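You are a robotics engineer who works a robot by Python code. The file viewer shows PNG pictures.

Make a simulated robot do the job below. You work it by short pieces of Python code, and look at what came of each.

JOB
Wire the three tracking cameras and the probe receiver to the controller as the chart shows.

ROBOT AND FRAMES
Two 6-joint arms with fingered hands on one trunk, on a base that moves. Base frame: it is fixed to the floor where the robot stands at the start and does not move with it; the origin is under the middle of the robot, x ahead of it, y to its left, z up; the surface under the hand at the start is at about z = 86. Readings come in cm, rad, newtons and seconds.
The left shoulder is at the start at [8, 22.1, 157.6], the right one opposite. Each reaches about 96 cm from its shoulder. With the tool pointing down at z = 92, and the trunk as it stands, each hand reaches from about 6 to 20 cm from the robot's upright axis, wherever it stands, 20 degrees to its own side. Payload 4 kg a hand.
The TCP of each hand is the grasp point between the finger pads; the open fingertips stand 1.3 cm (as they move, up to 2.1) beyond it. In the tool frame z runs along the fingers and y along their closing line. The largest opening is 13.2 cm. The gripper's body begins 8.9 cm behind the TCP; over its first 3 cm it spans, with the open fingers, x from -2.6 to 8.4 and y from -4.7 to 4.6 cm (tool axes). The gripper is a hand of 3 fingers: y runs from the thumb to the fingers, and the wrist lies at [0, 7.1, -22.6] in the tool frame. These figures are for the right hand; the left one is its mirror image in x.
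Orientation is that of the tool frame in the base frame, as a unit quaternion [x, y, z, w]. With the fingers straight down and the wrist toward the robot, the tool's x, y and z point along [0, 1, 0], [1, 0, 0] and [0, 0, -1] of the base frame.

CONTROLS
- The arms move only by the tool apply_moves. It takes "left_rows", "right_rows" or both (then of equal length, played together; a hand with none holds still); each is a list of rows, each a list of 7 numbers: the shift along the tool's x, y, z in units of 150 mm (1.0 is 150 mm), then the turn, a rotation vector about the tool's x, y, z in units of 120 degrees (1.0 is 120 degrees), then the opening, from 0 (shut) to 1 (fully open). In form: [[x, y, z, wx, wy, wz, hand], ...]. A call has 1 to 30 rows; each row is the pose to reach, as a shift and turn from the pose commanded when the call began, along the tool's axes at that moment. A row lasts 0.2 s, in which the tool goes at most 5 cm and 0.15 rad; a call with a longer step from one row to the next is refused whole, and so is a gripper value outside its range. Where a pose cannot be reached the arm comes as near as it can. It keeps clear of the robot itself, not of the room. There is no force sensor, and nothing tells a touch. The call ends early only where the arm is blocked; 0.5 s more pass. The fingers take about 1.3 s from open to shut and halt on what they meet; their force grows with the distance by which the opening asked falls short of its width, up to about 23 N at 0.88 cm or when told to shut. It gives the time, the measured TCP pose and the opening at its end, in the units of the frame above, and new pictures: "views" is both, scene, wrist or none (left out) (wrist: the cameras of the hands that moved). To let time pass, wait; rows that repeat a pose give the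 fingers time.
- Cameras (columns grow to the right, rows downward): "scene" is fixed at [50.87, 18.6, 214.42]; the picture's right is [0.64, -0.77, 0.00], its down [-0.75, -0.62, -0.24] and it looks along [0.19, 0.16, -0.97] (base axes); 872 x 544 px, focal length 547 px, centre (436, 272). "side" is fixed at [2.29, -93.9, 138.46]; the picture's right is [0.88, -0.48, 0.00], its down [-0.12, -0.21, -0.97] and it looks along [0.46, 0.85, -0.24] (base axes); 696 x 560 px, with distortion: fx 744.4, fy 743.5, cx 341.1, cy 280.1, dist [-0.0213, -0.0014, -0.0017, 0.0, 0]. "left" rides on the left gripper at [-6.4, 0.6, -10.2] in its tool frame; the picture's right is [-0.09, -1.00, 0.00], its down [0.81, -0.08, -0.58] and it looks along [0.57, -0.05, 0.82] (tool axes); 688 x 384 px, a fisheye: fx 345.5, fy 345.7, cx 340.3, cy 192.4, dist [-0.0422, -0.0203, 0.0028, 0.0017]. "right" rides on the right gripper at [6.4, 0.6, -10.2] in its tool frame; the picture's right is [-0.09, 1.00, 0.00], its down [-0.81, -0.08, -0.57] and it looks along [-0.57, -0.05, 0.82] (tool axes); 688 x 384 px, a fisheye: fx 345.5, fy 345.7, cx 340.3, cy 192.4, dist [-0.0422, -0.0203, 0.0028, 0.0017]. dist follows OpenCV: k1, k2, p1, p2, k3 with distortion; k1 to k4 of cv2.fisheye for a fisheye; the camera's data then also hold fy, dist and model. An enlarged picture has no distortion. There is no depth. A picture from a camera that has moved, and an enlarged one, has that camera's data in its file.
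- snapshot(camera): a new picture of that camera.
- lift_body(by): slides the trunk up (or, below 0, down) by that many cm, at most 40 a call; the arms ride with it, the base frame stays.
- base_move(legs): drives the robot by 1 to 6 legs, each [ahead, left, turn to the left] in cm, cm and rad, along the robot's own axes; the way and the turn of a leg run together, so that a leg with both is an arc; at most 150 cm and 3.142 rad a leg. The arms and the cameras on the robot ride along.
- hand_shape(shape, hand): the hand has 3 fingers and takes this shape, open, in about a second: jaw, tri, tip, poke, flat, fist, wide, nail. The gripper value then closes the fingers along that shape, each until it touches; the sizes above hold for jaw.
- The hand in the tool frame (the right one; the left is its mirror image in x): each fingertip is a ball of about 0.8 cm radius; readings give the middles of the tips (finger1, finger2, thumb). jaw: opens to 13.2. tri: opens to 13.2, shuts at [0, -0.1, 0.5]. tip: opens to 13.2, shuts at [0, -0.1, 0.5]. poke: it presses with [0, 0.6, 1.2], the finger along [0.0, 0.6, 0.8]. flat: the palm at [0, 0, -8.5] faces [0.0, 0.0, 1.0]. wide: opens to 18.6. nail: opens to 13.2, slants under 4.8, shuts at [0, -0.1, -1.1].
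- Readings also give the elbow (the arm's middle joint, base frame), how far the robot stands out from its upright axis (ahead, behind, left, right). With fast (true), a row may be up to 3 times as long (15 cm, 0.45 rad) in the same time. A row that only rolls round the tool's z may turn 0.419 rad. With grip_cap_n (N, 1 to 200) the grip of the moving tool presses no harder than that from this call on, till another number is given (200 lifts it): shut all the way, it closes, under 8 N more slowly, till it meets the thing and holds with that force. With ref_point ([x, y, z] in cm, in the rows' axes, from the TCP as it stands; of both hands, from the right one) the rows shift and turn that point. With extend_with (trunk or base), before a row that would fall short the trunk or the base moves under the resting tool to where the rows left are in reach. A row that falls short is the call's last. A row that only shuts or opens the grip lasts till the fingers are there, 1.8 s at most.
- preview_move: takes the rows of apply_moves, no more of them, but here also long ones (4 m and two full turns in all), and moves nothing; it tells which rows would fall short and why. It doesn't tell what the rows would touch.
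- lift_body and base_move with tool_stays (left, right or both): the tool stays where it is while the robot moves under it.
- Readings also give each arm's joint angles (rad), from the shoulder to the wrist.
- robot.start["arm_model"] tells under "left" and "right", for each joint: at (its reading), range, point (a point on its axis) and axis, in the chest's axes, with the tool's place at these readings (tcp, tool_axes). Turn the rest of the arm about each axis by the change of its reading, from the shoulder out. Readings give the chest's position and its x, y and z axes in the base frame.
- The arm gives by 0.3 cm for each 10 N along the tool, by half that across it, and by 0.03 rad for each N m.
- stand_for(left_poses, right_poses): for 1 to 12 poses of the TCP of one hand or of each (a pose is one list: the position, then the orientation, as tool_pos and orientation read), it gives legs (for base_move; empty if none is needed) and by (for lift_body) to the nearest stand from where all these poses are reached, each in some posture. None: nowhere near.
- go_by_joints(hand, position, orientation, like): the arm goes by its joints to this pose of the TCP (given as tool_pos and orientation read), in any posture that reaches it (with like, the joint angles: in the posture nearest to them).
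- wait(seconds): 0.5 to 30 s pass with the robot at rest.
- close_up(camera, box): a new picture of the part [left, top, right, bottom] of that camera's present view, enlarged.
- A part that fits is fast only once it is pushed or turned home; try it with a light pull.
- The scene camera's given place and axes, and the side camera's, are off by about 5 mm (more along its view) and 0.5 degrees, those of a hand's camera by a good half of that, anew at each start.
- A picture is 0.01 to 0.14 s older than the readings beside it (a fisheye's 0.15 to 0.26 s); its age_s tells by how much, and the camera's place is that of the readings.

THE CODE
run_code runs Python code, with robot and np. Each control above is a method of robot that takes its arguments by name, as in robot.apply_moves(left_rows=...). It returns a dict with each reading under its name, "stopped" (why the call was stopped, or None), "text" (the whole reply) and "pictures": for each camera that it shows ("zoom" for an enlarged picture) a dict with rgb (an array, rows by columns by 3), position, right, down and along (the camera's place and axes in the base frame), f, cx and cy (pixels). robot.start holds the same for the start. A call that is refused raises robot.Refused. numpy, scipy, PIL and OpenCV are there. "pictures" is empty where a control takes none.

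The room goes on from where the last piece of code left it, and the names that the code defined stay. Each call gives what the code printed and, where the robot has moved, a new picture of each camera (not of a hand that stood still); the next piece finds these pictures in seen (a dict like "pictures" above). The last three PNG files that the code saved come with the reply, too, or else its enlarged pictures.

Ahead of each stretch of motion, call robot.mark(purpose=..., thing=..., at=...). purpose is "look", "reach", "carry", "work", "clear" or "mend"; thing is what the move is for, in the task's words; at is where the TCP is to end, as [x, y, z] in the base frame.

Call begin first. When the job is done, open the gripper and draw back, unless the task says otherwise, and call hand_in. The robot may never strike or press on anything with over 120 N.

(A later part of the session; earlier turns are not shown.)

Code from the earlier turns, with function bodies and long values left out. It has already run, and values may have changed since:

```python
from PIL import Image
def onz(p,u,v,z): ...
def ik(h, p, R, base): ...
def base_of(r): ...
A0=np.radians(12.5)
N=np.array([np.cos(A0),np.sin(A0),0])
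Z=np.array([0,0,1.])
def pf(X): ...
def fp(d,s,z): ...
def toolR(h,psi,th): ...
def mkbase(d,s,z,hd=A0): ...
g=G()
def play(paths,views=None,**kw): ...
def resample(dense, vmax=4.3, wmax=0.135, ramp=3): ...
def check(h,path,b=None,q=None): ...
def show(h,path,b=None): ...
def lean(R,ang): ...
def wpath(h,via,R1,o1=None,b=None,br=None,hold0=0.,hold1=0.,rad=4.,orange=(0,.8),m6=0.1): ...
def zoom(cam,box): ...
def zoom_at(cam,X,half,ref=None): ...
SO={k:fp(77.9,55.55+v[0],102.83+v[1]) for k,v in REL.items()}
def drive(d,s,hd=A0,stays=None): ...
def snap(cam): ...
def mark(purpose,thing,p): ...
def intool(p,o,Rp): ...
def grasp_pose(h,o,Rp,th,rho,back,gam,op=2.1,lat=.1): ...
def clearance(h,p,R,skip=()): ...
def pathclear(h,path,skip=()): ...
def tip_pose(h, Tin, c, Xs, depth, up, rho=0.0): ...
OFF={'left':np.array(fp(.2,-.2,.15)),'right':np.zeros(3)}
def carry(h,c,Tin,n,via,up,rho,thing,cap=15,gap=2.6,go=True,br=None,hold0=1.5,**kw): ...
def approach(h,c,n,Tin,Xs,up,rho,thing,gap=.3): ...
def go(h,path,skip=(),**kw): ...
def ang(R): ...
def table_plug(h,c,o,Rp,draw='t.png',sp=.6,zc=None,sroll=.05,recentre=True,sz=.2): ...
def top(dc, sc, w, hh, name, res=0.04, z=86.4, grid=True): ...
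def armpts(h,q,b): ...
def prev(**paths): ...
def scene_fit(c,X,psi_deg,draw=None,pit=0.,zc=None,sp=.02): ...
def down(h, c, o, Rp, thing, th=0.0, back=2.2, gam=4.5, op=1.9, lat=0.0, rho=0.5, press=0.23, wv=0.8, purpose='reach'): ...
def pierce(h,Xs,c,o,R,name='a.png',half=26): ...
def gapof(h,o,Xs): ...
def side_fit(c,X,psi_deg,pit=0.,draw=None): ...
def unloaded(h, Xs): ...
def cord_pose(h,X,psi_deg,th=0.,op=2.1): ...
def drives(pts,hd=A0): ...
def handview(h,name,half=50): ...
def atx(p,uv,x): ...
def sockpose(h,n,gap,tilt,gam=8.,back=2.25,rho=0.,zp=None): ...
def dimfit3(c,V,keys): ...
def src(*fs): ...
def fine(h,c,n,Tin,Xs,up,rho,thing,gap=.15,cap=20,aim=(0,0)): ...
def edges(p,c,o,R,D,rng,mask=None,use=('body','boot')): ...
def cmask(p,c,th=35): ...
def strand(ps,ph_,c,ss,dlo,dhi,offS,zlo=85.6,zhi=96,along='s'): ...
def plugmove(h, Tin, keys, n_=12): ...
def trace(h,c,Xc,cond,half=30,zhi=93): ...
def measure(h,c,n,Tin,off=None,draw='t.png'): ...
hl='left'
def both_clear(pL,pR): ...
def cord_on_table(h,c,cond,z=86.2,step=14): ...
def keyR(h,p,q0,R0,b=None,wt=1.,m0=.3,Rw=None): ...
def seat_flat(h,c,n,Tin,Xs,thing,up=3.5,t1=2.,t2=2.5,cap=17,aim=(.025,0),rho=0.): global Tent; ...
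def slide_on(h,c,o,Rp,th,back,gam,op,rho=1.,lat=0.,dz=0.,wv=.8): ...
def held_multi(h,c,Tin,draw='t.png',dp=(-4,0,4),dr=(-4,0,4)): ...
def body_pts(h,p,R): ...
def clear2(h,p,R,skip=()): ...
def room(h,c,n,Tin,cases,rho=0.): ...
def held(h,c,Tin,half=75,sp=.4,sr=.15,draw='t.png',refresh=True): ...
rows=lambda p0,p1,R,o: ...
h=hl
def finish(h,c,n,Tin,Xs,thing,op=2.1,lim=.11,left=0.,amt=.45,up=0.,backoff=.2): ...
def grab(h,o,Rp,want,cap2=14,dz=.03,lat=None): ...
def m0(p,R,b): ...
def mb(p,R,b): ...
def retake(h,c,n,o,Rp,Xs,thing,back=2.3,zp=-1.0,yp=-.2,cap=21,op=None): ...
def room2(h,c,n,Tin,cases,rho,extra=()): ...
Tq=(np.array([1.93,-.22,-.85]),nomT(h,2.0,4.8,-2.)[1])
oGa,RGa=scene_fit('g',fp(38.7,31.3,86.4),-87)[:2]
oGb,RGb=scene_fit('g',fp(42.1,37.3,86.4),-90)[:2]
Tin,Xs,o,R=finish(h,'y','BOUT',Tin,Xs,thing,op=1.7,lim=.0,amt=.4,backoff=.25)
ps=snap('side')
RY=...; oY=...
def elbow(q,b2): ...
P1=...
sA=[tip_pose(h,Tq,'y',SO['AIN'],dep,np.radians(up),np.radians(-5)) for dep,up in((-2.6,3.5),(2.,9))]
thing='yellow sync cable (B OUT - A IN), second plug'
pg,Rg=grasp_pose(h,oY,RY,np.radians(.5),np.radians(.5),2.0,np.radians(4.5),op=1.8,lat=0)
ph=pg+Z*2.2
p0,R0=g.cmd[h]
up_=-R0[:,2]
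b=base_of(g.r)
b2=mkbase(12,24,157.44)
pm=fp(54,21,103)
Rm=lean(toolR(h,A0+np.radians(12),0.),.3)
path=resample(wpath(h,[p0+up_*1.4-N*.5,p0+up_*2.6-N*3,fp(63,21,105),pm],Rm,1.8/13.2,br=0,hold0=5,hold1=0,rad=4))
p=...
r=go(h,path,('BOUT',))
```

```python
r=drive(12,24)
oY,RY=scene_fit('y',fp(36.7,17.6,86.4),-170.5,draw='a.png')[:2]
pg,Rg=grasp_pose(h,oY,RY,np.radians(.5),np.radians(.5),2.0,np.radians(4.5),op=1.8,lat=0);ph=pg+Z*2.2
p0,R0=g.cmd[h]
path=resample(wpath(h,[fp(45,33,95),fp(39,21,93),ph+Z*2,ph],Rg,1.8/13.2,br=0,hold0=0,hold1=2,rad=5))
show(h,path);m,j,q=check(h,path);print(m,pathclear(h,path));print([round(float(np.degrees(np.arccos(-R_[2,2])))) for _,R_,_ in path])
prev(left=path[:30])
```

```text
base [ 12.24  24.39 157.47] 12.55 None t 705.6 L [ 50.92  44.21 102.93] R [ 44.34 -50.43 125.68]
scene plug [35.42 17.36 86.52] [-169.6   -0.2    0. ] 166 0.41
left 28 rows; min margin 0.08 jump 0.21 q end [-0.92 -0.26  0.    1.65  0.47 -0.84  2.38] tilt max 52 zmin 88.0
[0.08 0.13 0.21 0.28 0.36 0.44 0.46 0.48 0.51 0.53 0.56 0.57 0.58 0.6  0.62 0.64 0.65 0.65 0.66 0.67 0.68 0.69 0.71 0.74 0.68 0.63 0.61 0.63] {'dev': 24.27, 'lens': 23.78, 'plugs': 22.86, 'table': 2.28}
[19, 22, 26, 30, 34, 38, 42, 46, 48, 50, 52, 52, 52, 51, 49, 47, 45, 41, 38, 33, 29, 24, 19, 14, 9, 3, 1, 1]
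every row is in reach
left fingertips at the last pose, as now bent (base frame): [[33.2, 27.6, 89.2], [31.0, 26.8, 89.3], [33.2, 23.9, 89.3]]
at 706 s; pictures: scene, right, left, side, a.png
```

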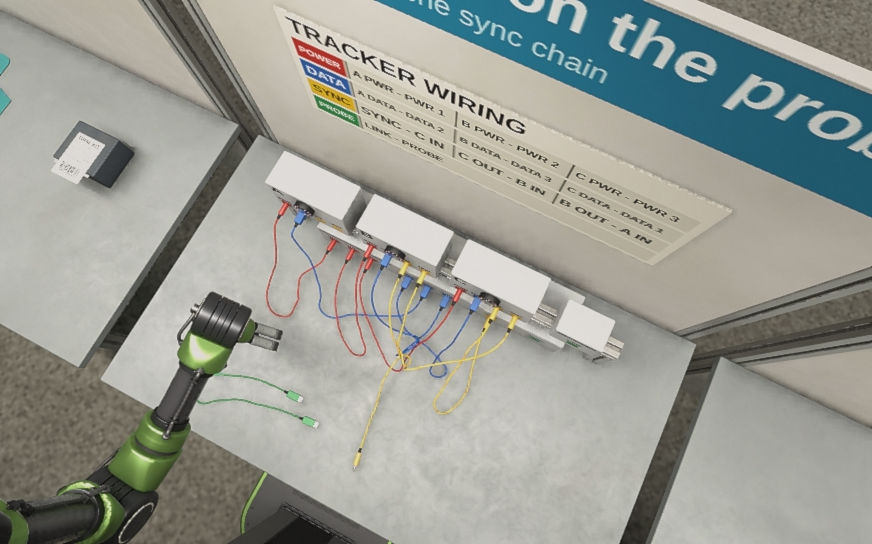

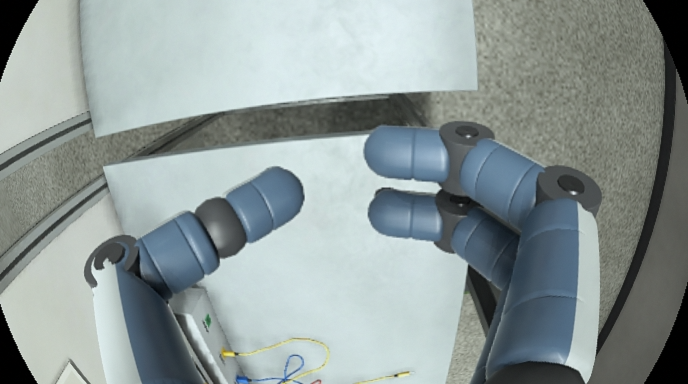

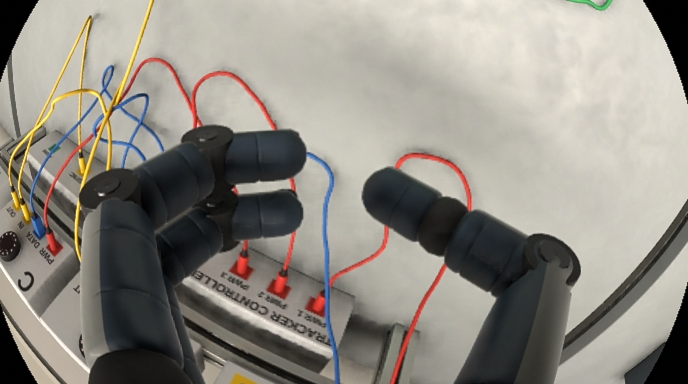

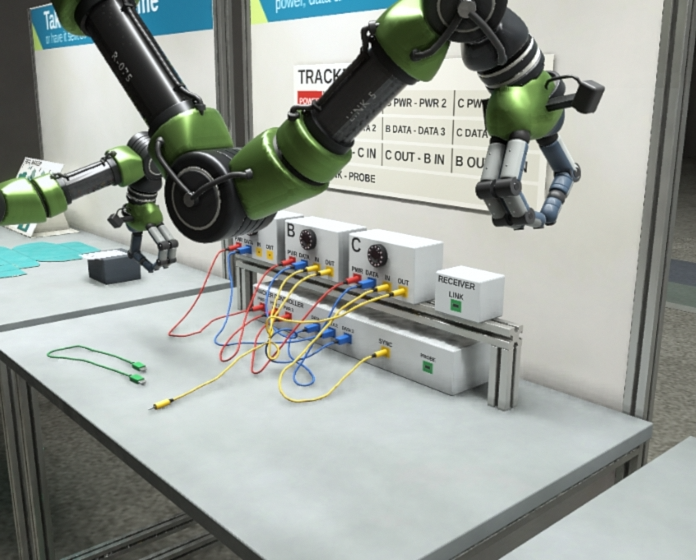

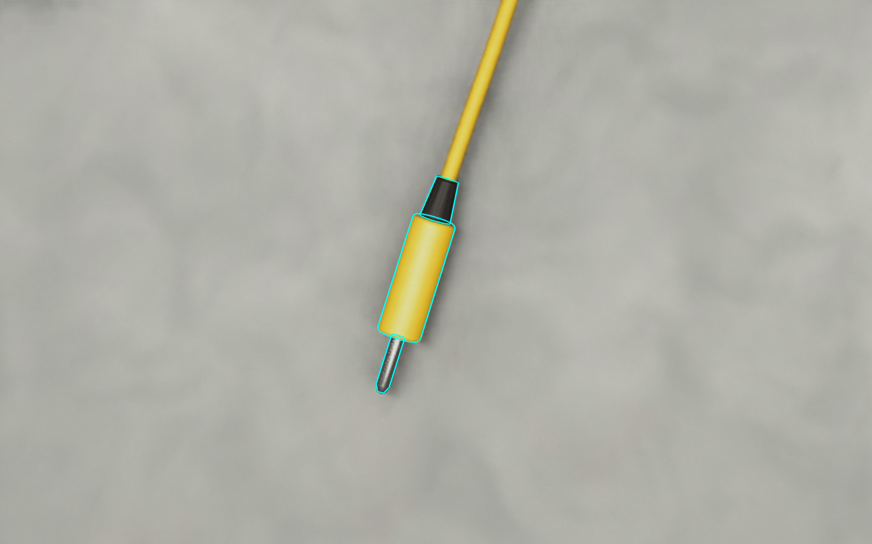

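```python
mark('reach',thing,ph)
r=go(h,path);print(r['stopped'])
o,Rp=table_plug(h,'y',oY,RY)
```

```text
left 28 rows; min margin 0.08 jump 0.21 q end [-0.92 -0.26  0.    1.65  0.47 -0.84  2.38] tilt max 52 zmin 88.0
{'dev': 24.27, 'lens': 23.78, 'plugs': 22.86, 'table': 2.28}
left t 711.7 at [37.31 17.87 88.  ] err [-0.06  0.09  0.  ] rot [ 0.001 -0.007 -0.003] open 1.81
None
table plug [35.51 17.3  86.49] [-169.5   -0.5    0. ] 158 0.19 in tool [ 1.89 -0.49  1.57] tool-cmd [-0.02  0.19  0.06]
at 712 s; pictures: scene, left, side, t.png
```

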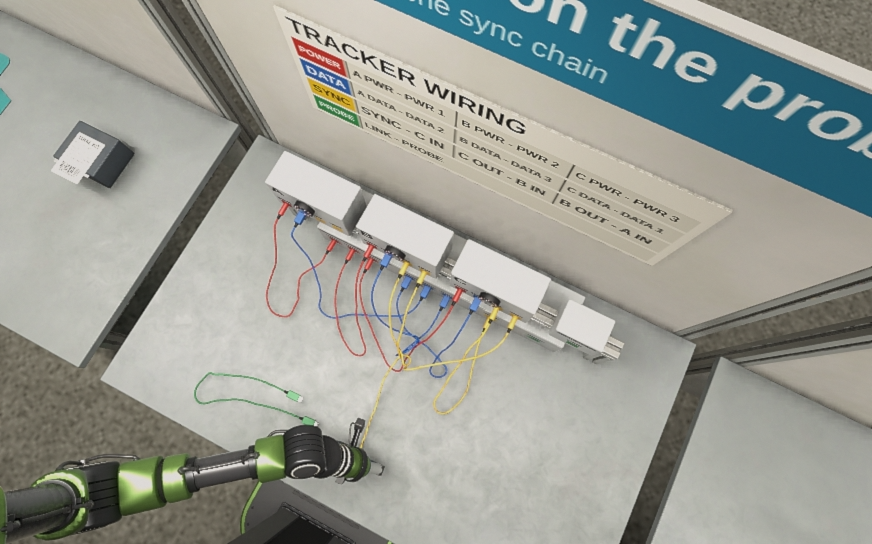

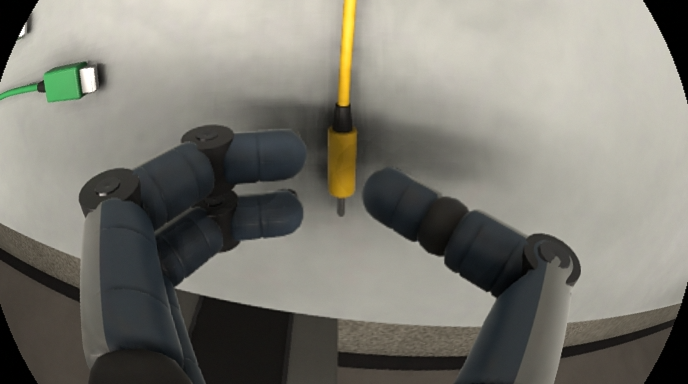

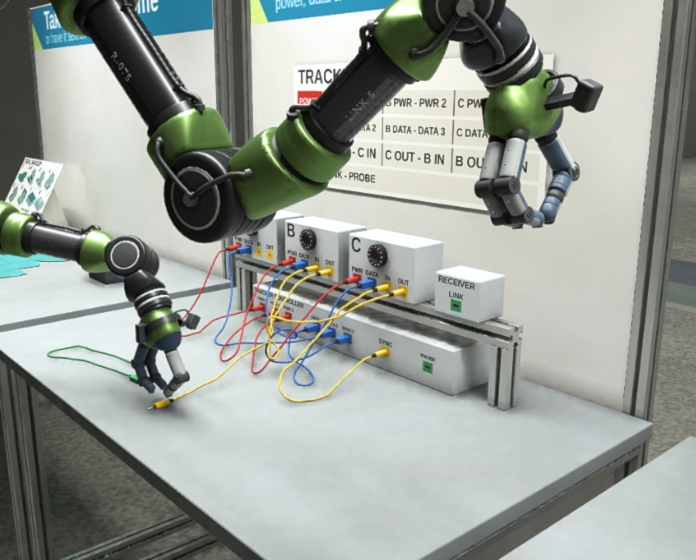

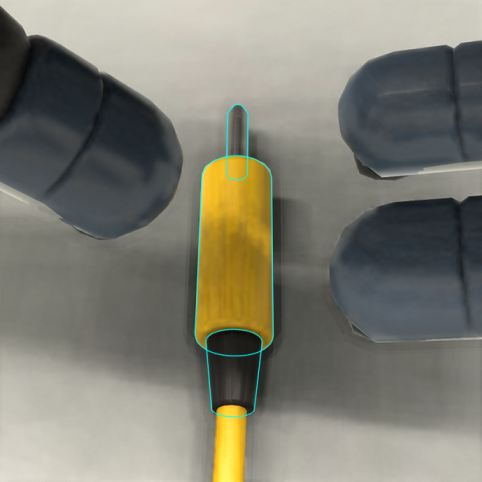

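```python
Tin=down(h,'y',o,Rp,thing,th=0,back=1.92,gam=4.5,op=1.8,lat=0,rho=.5,press=.12,wv=.7)
print(pf(g.cmd[h][0]))
o,Rp=table_plug(h,'y',o,Rp,recentre=False,sp=.3)
```

```text
contact by eye 85.68 by command 85.78
left t 712.9 at [37.29 17.69 85.76] err [-0.13  0.17  0.17] rot [-0.002 -0.004 -0.006] open 1.83
tips pushed up by [0. 0. 0.] [[-1.21, 1.72, -1.13], [1.2, 1.79, -1.08], [0.0, -1.76, -1.24]]
[37.422 17.522 85.594]
table plug [35.56 17.4  86.51] [-169.5   -0.2    0. ] 147 0.19 in tool [ 1.88 -0.22 -0.56] tool-cmd [-0.01  0.28  0.35]
at 713 s; pictures: scene, left, side, t.png
```

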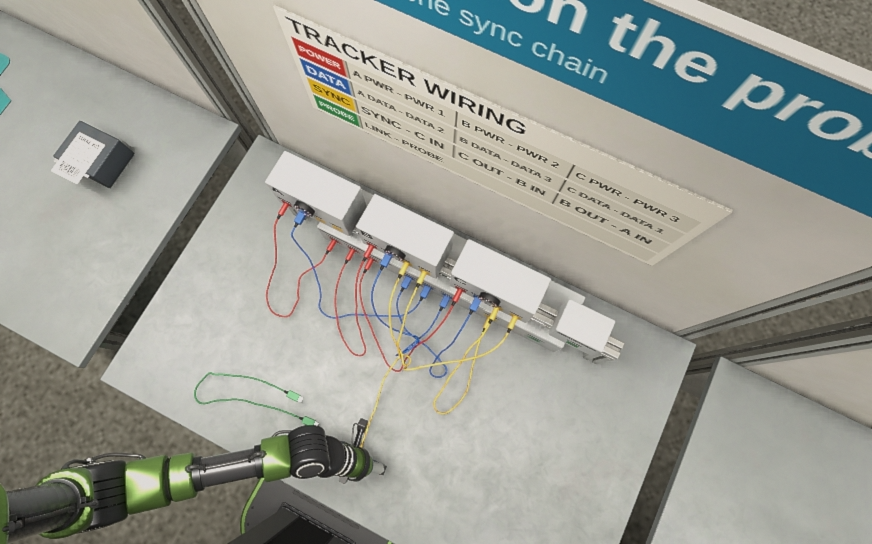

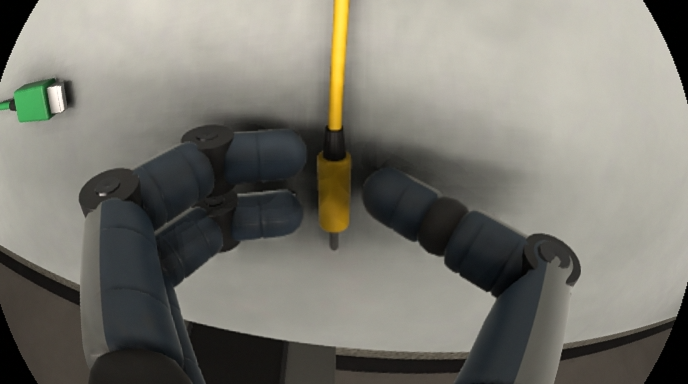

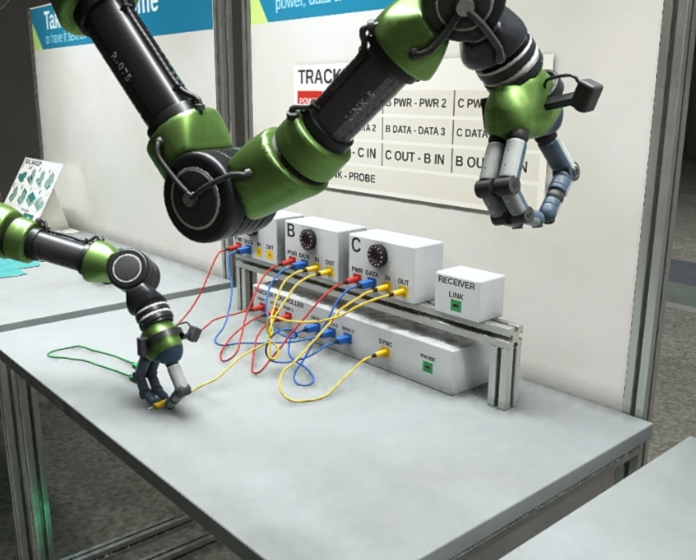

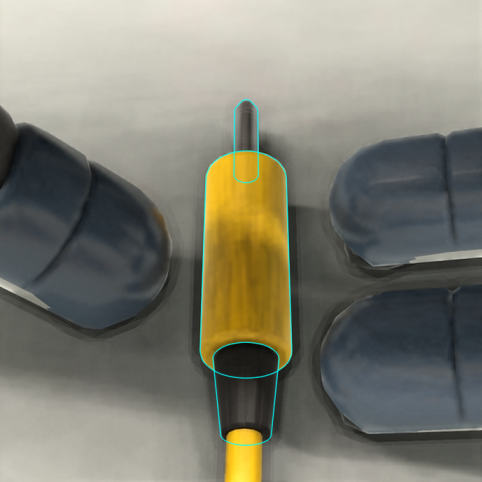

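```python
p,R_=g.cmd[h]
Tin=intool(g.last[h],o,Rp)
r=play({h:[(p-Z*.1,R_,g.op[h]),(p-Z*.1,R_,0.)]},grip_cap_n=5);print(r[h+'_fingertips'])
r=play({h:[(*g.cmd[h],0.)]},grip_cap_n=14);print(r[h+'_fingertips'])
p0,R0=g.cmd[h];mark('carry',thing,p0+Z*3+N*1.5)
r=play({h:[(p0+Z*z+N*d_,R0,0.) for z,d_ in((.5,0),(1.2,.2),(2.1,.7),(3.,1.5))]});print(r[h+'_fingertips'])
Tin=held(h,'y',(Tin[0]-np.array([0,0,.15]),Tin[1]))[0]
for rho in(-9,-5,0): room(h,'y','AIN',Tin,((0,3.5),(.85,6.5)),rho)
```

```text
left t 714.4 at [37.22 17.54 85.82] err [-0.2   0.02  0.33] rot [-0.002 -0.006 -0.006] open 0.73
[[-1.23, 1.07, -1.16], [1.22, 1.14, -1.16], [-0.02, -1.2, -1.29]]
left t 714.9 at [37.21 17.56 85.8 ] err [-0.21  0.04  0.31] rot [-0.002 -0.006 -0.006] open 0.61
[[-1.24, 0.97, -1.17], [1.25, 1.03, -1.14], [-0.03, -1.12, -1.42]]
left t 717.0 at [38.94 17.76 88.5 ] err [0.02 0.24 0.01] rot [ 0.    -0.004 -0.006] open 0.58
[[-1.24, 0.97, -1.17], [1.25, 1.03, -1.14], [-0.07, -1.15, -1.29]]
plug [36.916 17.235 89.206] [-170.3   -0.2   -0. ] n 78 0.2 | in tool [ 1.96 -0.19 -0.8 ] theta 0.3 yaw-to-thumb 4.0 roll 0.5
depth 0 up 3.5 rho -9 {'dev': 1.31, 'lens': 0.97, 'plugs': (1.03, 'ADATA')} lean -9.0 tilt 3.8
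depth 0.85 up 6.5 rho -9 {'dev': 0.45, 'lens': 0.4, 'plugs': (0.84, 'ADATA')} lean -9.0 tilt 6.8
depth 0 up 3.5 rho -5 {'dev': 1.31, 'lens': 1.04, 'plugs': (0.81, 'ADATA')} lean -5.0 tilt 3.8
depth 0.85 up 6.5 rho -5 {'dev': 0.46, 'lens': 0.55, 'plugs': (0.61, 'ADATA')} lean -5.0 tilt 6.8
depth 0 up 3.5 rho 0 {'dev': 1.32, 'lens': 0.85, 'plugs': (0.54, 'ADATA')} lean -0.0 tilt 3.8
depth 0.85 up 6.5 rho 0 {'dev': 0.47, 'lens': 0.48, 'plugs': (0.33, 'ADATA')} lean -0.0 tilt 6.8
at 717 s; pictures: scene, left, side, t.png
```

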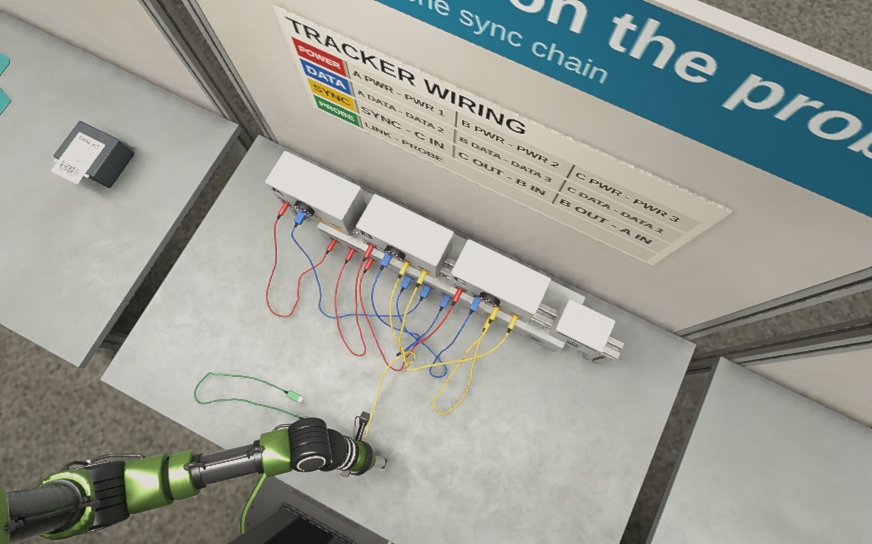

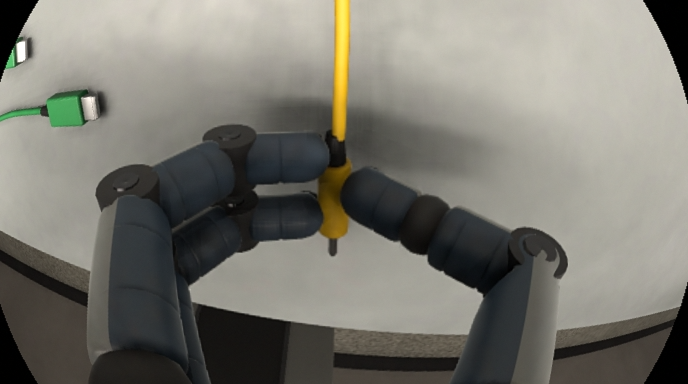

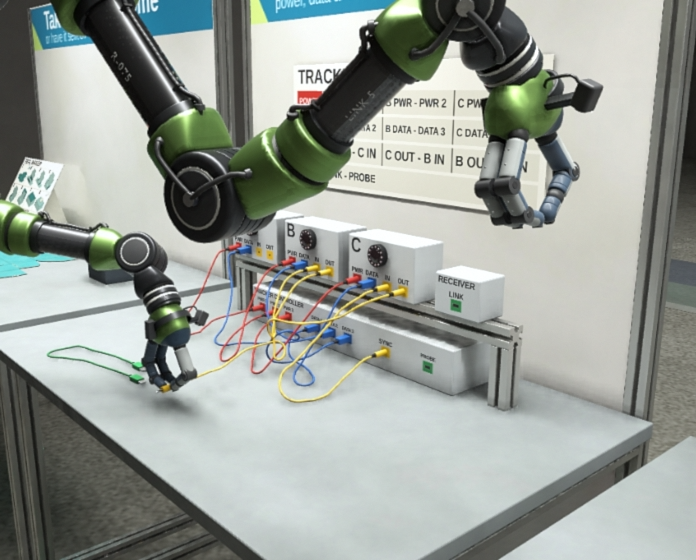

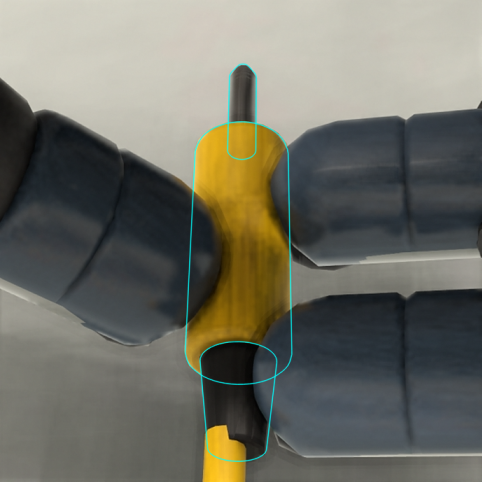

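```python
h=hl='left';c='y';n='AIN'
print(Tin, thing, g.bias,g.bsd, OFF, g.useplugged, g.nopin)
top(58,25,70,70,'t.png',14)
via=[fp(45,28,96),fp(54,42,102)]
path=carry(h,c,Tin,n,via,3.5,-6,thing,cap=14,br=0,go=False)
for k in path[::3]:
    o_=k[0]+k[1]@Tin[0];R_=k[1]@Tin[1];print(pf(o_).round(1),ang(R_))
```

```text
(array([ 1.96 , -0.195, -0.804]), array([[ 0.998, -0.07 ,  0.006],
       [-0.07 , -0.998,  0.007],
       [ 0.006, -0.008, -1.   ]])) yellow sync cable (B OUT - A IN), second plug 0.009 0.003 {'left': array([ 0.239, -0.152,  0.15 ]), 'right': array([0., 0., 0.])} False False
left 32 rows; min margin 0.3 jump 0.2 q end [-0.17  0.34  0.    1.34 -0.82 -1.68 -1.54] tilt max 58 zmin 89.2
{'dev': 3.78, 'lens': 3.12, 'plugs': 2.41, 'table': 3.53}
margin at full depth [0.4, 0.4]
NOT MOVED
[37.6 18.2 90.1] [-169.9   -0.    -0.1]
[39.2 21.6 91.7] [176.3 -13.3  -6.1]
[41.1 25.4 93.6] [155.7 -24.  -19.1]
[43.5 29.4 95.5] [131.3 -26.1 -36.2]
[46.2 33.5 97.4] [108.3 -18.8 -50.4]
[49.2 37.5 99.4] [ 89.2  -5.4 -56.9]
[ 52.4  41.3 101.6] [ 71.8   9.7 -54.5]
[ 56.8  44.  103.2] [ 52.3  21.6 -43. ]
[ 62.1  45.4 104. ] [ 29.9  25.  -24.1]
[ 67.6  46.4 104.3] [10.4 17.2 -5.1]
[ 72.8  46.9 103.4] [0.  3.5 6.5]
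at 717 s; pictures: none, as the robot has not moved
```

View t.png

```text
The path t.png is not an absolute path, it should start with `/`. Maybe you meant /t.png?
```

```python
import os;print(os.getcwd());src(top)
r=robot.snapshot(camera='scene');Image.fromarray(r['pictures']['scene']['rgb']).resize((1744,1088),Image.LANCZOS).save('s.png')
```

```text
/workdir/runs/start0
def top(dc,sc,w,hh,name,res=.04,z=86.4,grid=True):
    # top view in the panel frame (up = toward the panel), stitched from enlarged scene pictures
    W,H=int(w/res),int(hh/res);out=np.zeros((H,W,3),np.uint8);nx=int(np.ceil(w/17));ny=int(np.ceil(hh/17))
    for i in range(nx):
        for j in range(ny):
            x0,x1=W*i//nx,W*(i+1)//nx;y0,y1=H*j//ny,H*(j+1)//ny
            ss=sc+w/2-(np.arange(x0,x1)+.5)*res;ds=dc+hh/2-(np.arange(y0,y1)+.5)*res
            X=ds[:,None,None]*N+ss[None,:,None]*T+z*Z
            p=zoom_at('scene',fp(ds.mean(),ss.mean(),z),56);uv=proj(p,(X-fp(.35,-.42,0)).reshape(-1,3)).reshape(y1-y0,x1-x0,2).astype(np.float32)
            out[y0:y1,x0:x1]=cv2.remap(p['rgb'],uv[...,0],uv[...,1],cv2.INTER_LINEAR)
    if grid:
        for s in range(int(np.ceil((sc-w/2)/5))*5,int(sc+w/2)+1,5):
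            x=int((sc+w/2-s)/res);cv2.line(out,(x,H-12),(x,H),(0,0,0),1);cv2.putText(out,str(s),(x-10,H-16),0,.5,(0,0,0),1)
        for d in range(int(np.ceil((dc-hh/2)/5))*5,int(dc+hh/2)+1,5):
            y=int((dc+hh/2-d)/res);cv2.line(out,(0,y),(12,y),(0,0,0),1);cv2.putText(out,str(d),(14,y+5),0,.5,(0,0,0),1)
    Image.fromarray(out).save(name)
at 717 s; pictures: s.png
```

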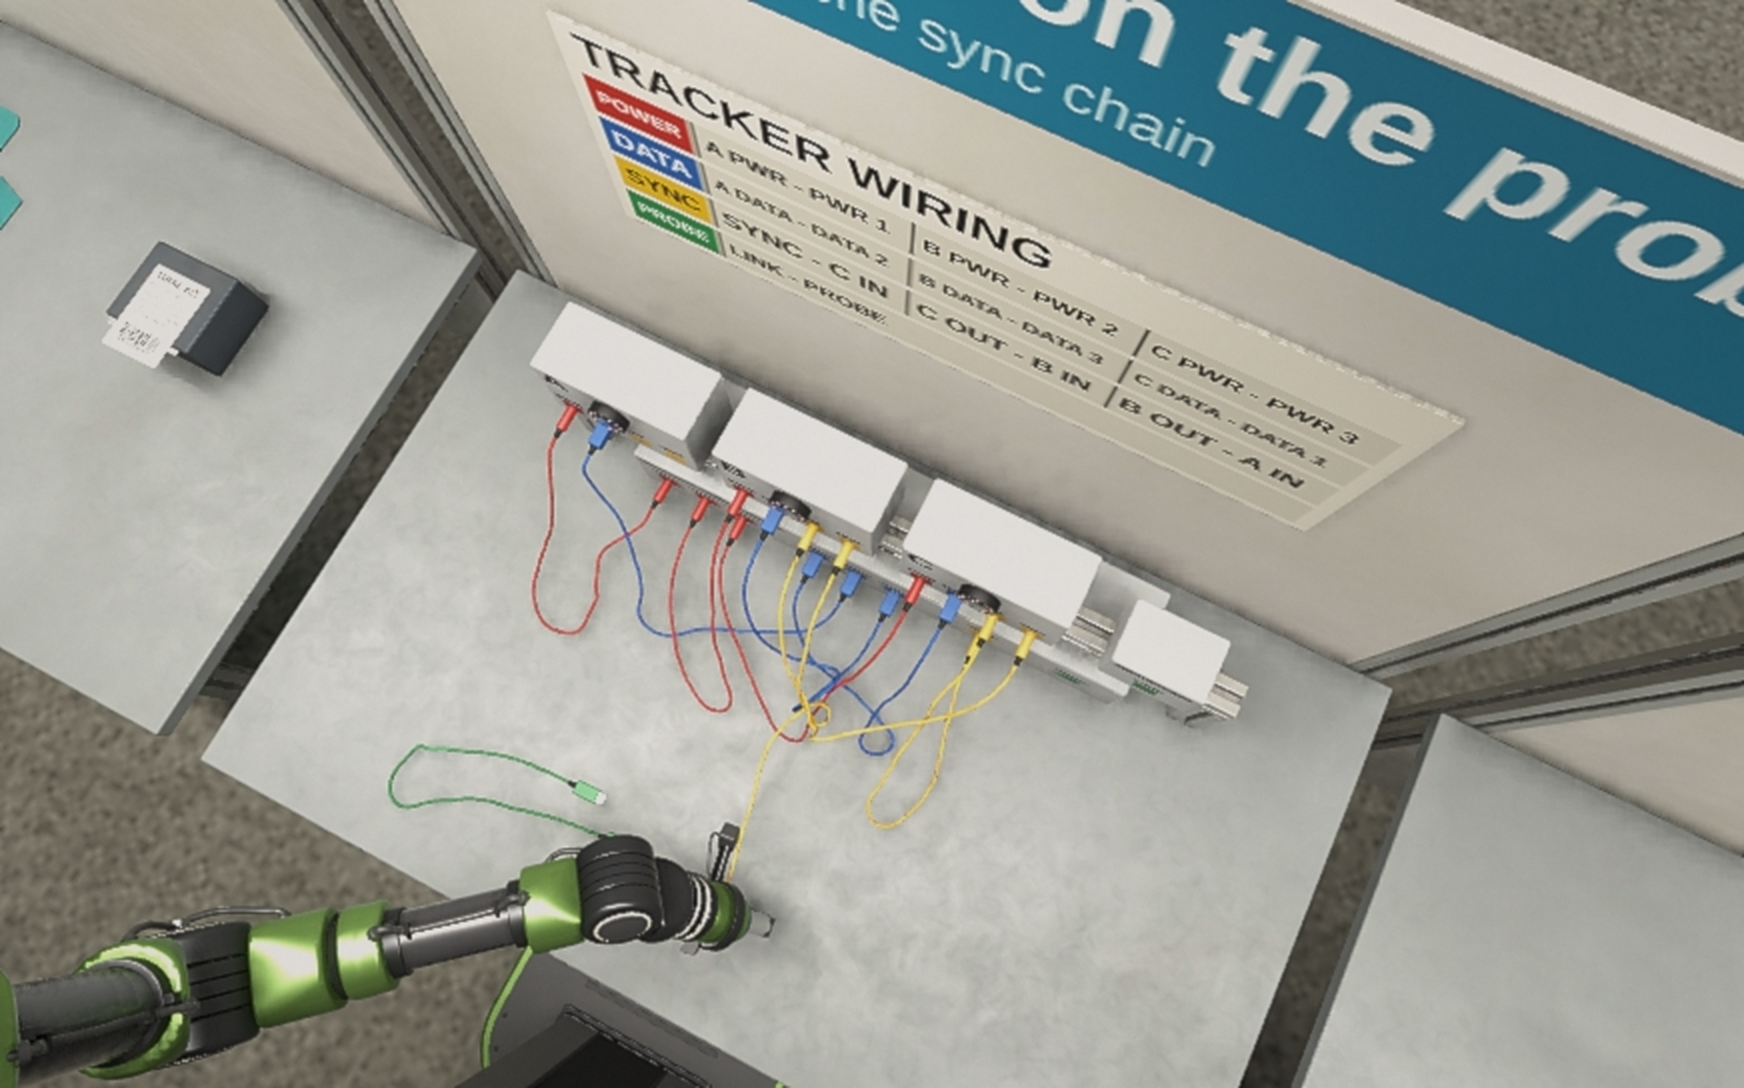

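```python
g.bias,g.bsd=.009,.004
mark('carry',thing,path[-1][0]);play({h:path[:19]},grip_cap_n=14);print(g.r[h+'_fingertips'])
p=zoom_at('scene',fp(58,28,92),230);Image.fromarray(p['rgb']).save('s.png')
```

```text
left t 721.3 at [ 52.51  39.36 100.95] err [-0.    0.05  0.13] rot [ 0.003  0.001 -0.002] open 0.54
[[-1.24, 0.97, -1.17], [1.25, 1.03, -1.14], [-0.07, -1.15, -1.29]]
at 722 s; pictures: scene, left, side, s.png
```

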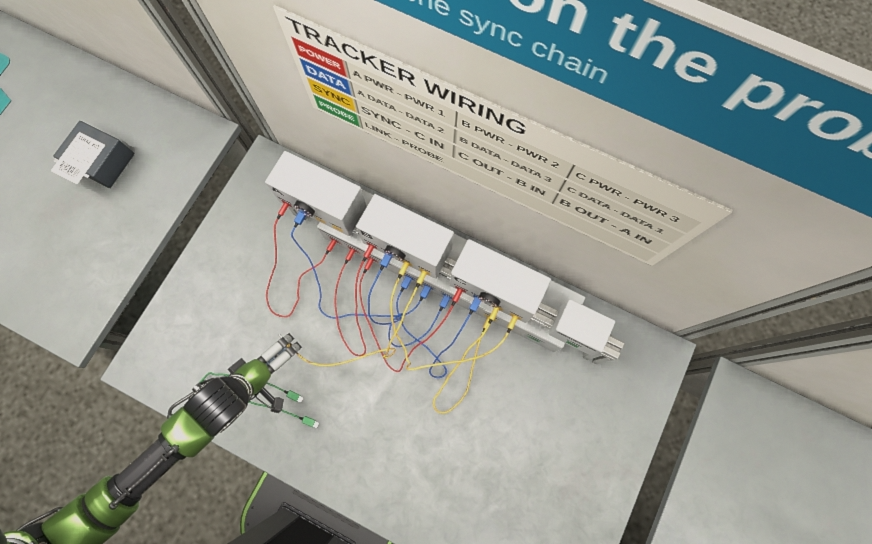

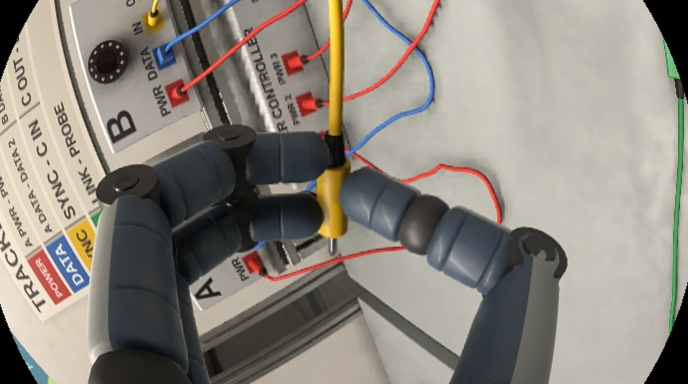

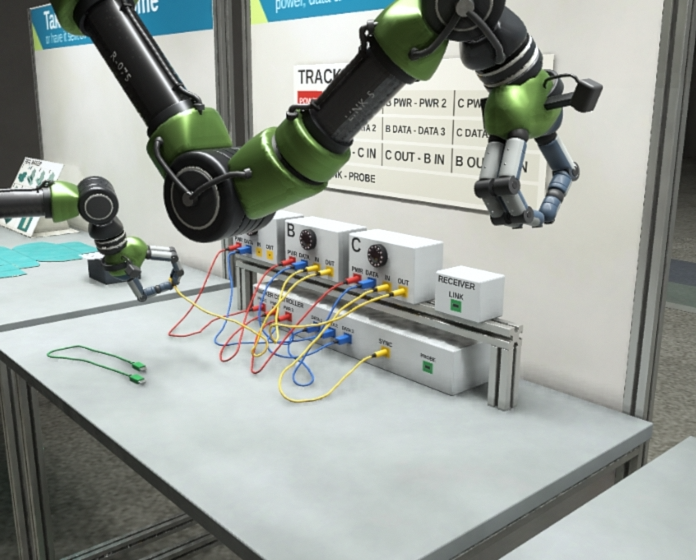

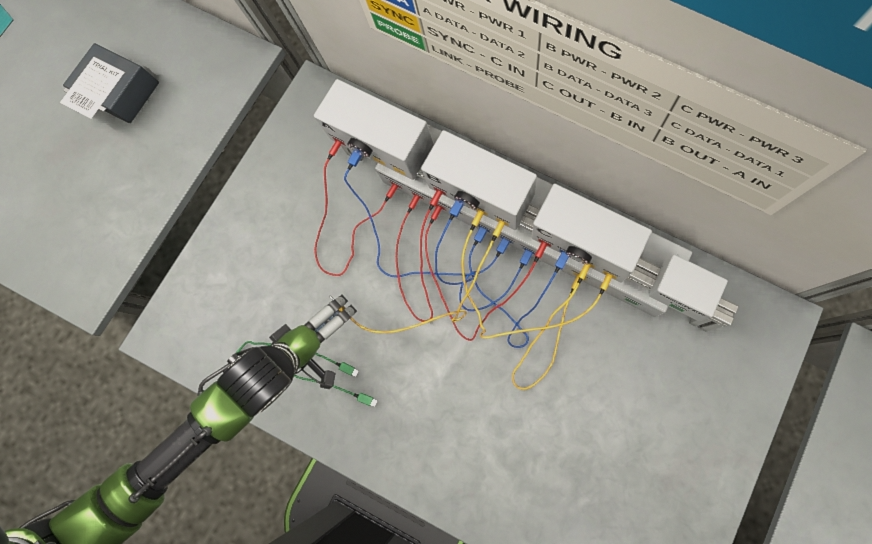

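```python
p=zoom_at('scene',fp(60,23,90),60);Image.fromarray(p['rgb']).save('s.png')
p=zoom_at('side',fp(60,23,92),70);Image.fromarray(p['rgb']).save('s2.png');print(pf(SO['BOUT']),pf(SO['AIN']))
```

```text
[ 77.9   21.95 102.83] [ 77.9   47.15 102.83]
at 722 s; pictures: s.png, s2.png
```

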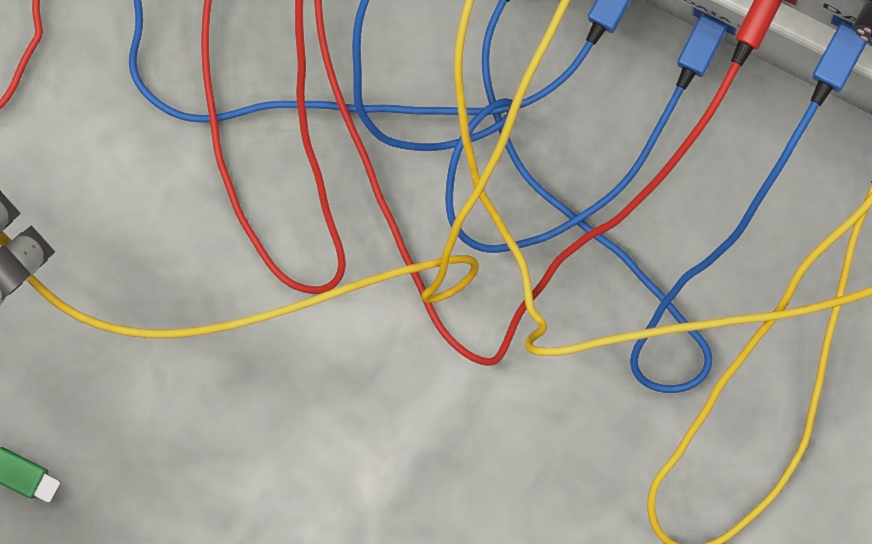

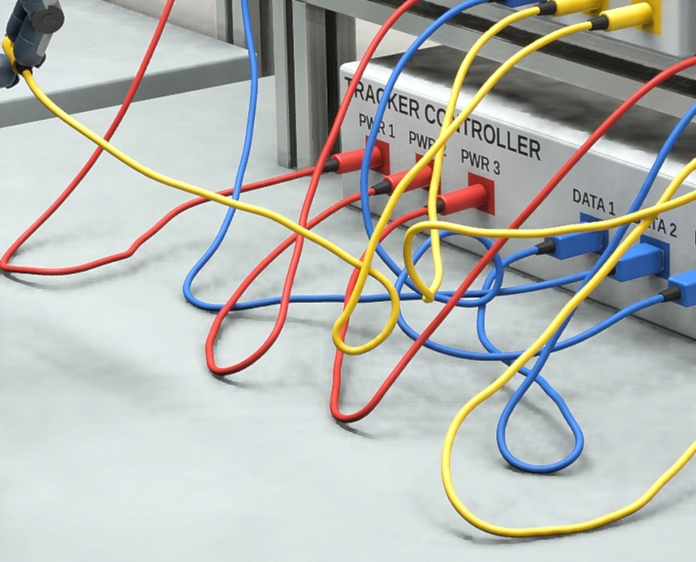

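```python
play({h:path[19:]},grip_cap_n=14);print(g.r[h+'_fingertips'])
g.useplugged=True
Tin,Xs,o,R=measure(h,c,n,Tin,OFF[h])
```

```text
left t 724.8 at [ 72.12  47.12 101.99] err [-0.14  0.14  0.03] rot [ 0.001  0.001 -0.001] open 0.55
[[-1.24, 0.97, -1.17], [1.25, 1.03, -1.14], [-0.07, -1.15, -1.29]]
plug [ 74.152  47.139 102.739] [0.7 3.4 6.3] n 79 0.22 | in tool [ 1.99 -0.21 -0.71] theta 0.4 yaw-to-thumb 4.8 roll 0.4
socket AIN [ 78.2    47.025 102.844] off [ 0.3   -0.125  0.014] rot [ 0.001 -0.     0.   ] bias 0.010 [('AIN', 56), ('ADATA', 27), ('AOUT', 37)] med 0.14 [0.011 0.004 0.008]
socket - tip (ahead,left,up) [ 2.716 -0.132  0.025]
at 725 s; pictures: scene, left, side, t.png
```

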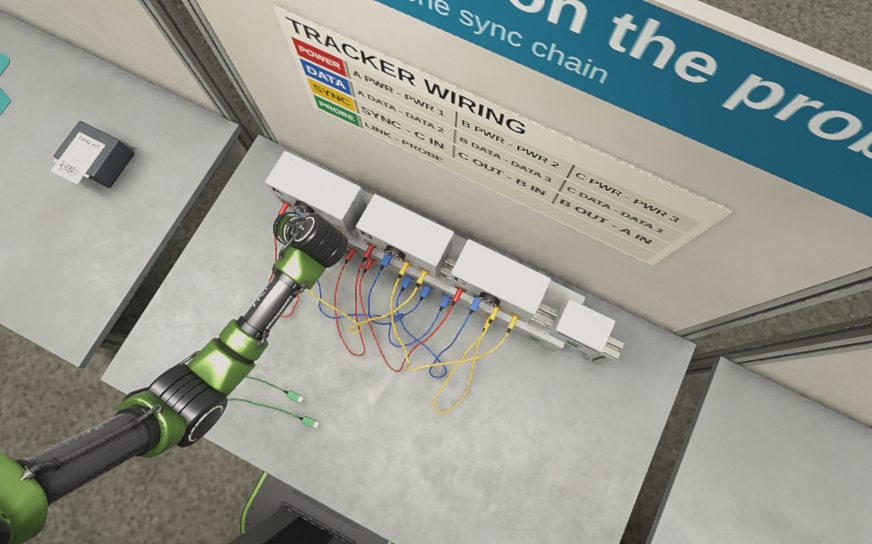

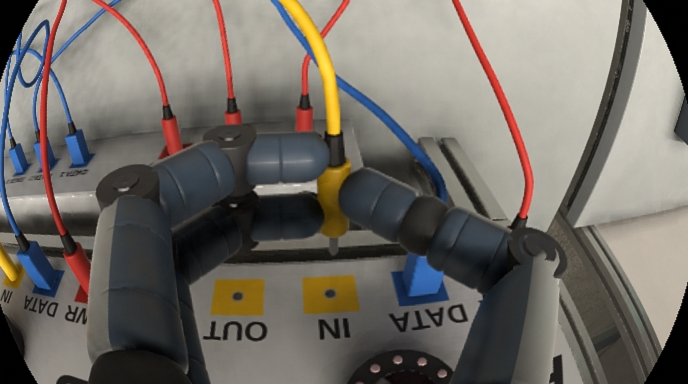

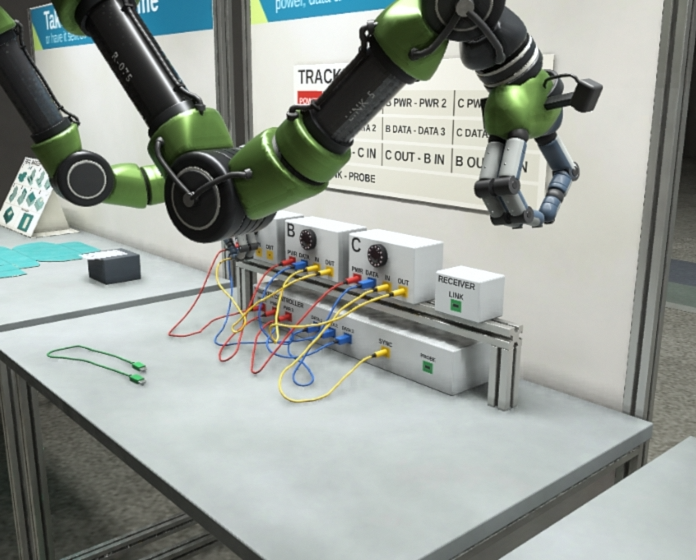

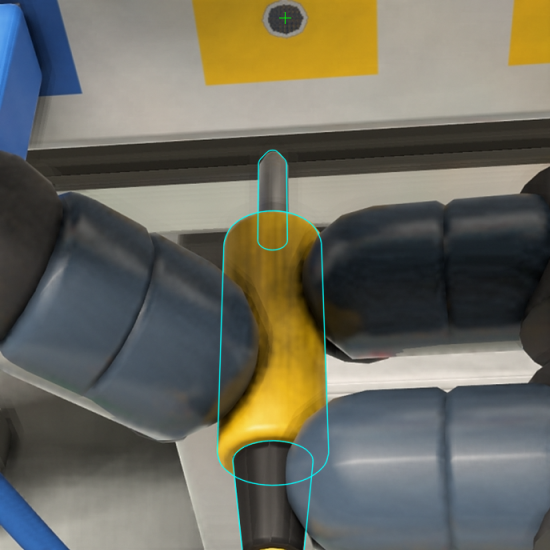

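```python
rho=-6
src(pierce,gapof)
pe,Re=tip_pose(h,Tin,c,Xs,1.0,np.radians(3.5),np.radians(rho));print(clearance(h,pe-(Xs-SO[n]),Re))
Tin,Xs,o,R=approach(h,c,n,Tin,Xs,3.5,rho,thing,gap=.3)
```

```text
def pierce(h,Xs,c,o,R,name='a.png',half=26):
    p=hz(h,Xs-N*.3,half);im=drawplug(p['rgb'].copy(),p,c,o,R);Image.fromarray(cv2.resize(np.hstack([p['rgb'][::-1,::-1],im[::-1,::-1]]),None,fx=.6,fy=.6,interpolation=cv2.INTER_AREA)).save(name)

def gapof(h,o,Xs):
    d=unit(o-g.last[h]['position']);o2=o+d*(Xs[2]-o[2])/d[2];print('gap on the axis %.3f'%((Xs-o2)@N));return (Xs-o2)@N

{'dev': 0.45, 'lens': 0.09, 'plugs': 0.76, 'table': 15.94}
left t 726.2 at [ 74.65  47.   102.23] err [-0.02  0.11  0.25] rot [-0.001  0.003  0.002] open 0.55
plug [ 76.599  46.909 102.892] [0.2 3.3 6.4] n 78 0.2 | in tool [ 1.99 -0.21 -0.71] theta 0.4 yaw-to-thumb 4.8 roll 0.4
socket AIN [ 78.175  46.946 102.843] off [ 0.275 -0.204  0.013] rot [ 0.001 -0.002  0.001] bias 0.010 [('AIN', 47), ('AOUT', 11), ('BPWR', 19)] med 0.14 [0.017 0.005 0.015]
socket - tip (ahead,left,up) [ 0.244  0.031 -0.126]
at 726 s; pictures: scene, left, side, t.png
```

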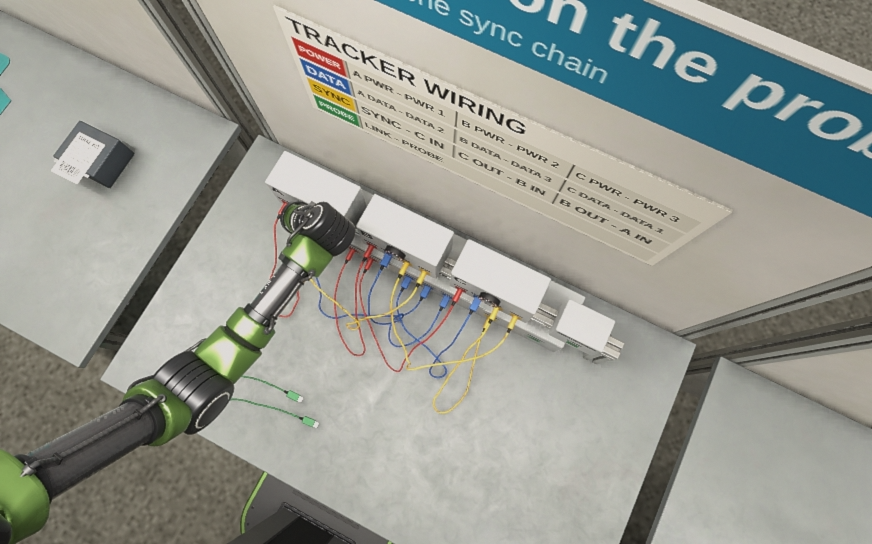

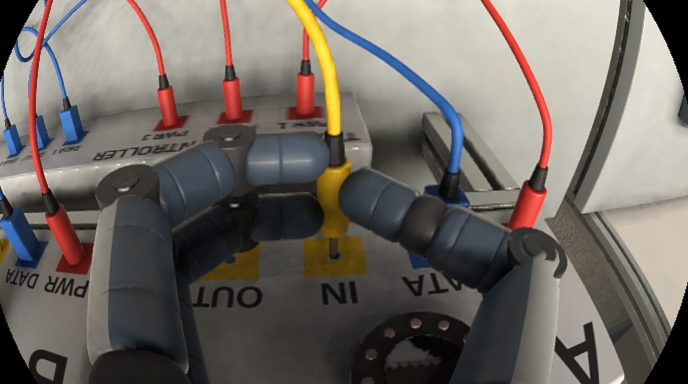

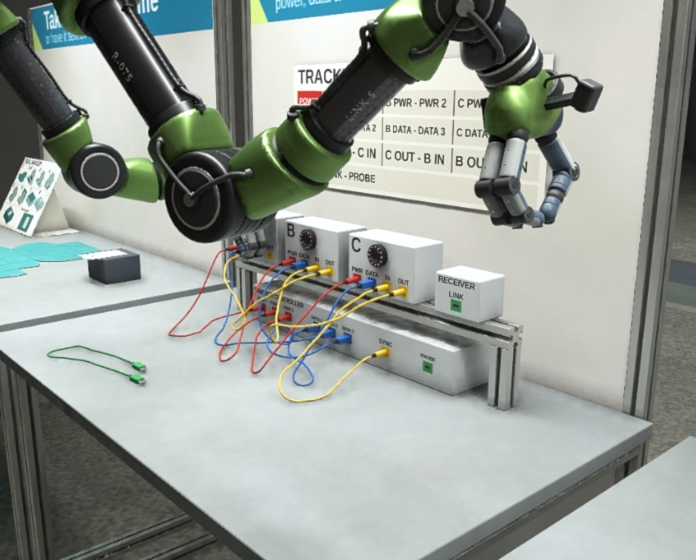

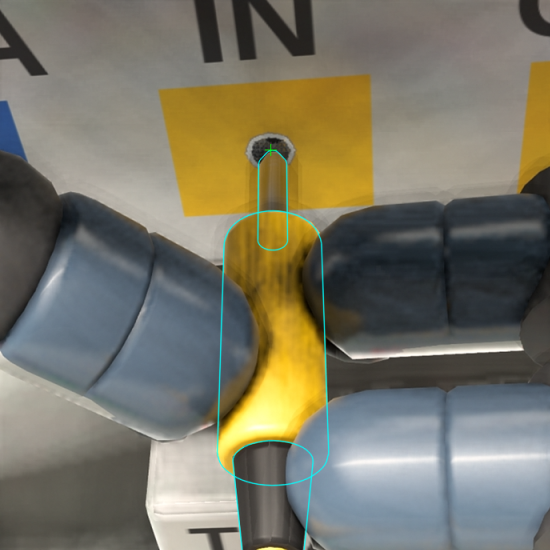

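```python
for rr in(-6,-9,-12):
  for uu in (3.5,6.5):
    pe,Re=tip_pose(h,Tin,c,Xs,.95,np.radians(uu),np.radians(rr));print(rr,uu,clearance(h,pe-(Xs-SO[n]),Re))
Tin,Xs,o,R=fine(h,c,n,Tin,Xs,3.5,rho,thing,gap=.1,cap=14)
```

```text
-6 3.5 {'dev': 0.49, 'lens': 0.14, 'plugs': 0.76, 'table': 15.94}
-6 6.5 {'dev': 0.49, 'lens': 0.42, 'plugs': 0.61, 'table': 15.69}
-9 3.5 {'dev': 0.49, 'lens': 0.03, 'plugs': 0.94, 'table': 15.86}
-9 6.5 {'dev': 0.48, 'lens': 0.28, 'plugs': 0.79, 'table': 15.62}
-12 3.5 {'dev': 0.48, 'lens': -0.05, 'plugs': 1.12, 'table': 15.79}
-12 6.5 {'dev': 0.47, 'lens': 0.22, 'plugs': 0.97, 'table': 15.55}
left t 726.9 at [ 74.85  47.02 102.21] err [0.03 0.09 0.36] rot [ 0.004  0.    -0.004] open 0.55
plug [ 76.695  46.939 102.952] [-0.3  3.4  6.7] n 78 0.22 | in tool [ 1.99 -0.21 -0.7 ] theta 0.6 yaw-to-thumb 4.8 roll 0.4
socket AIN [ 78.149  47.012 102.925] off [ 0.249 -0.138  0.095] rot [ 0.003 -0.002 -0.   ] bias 0.010 [('AIN', 45), ('AOUT', 11), ('BPWR', 18)] med 0.14 [0.017 0.005 0.015]
socket - tip (ahead,left,up) [ 0.121  0.08  -0.107]
at 727 s; pictures: scene, side, t.png
```

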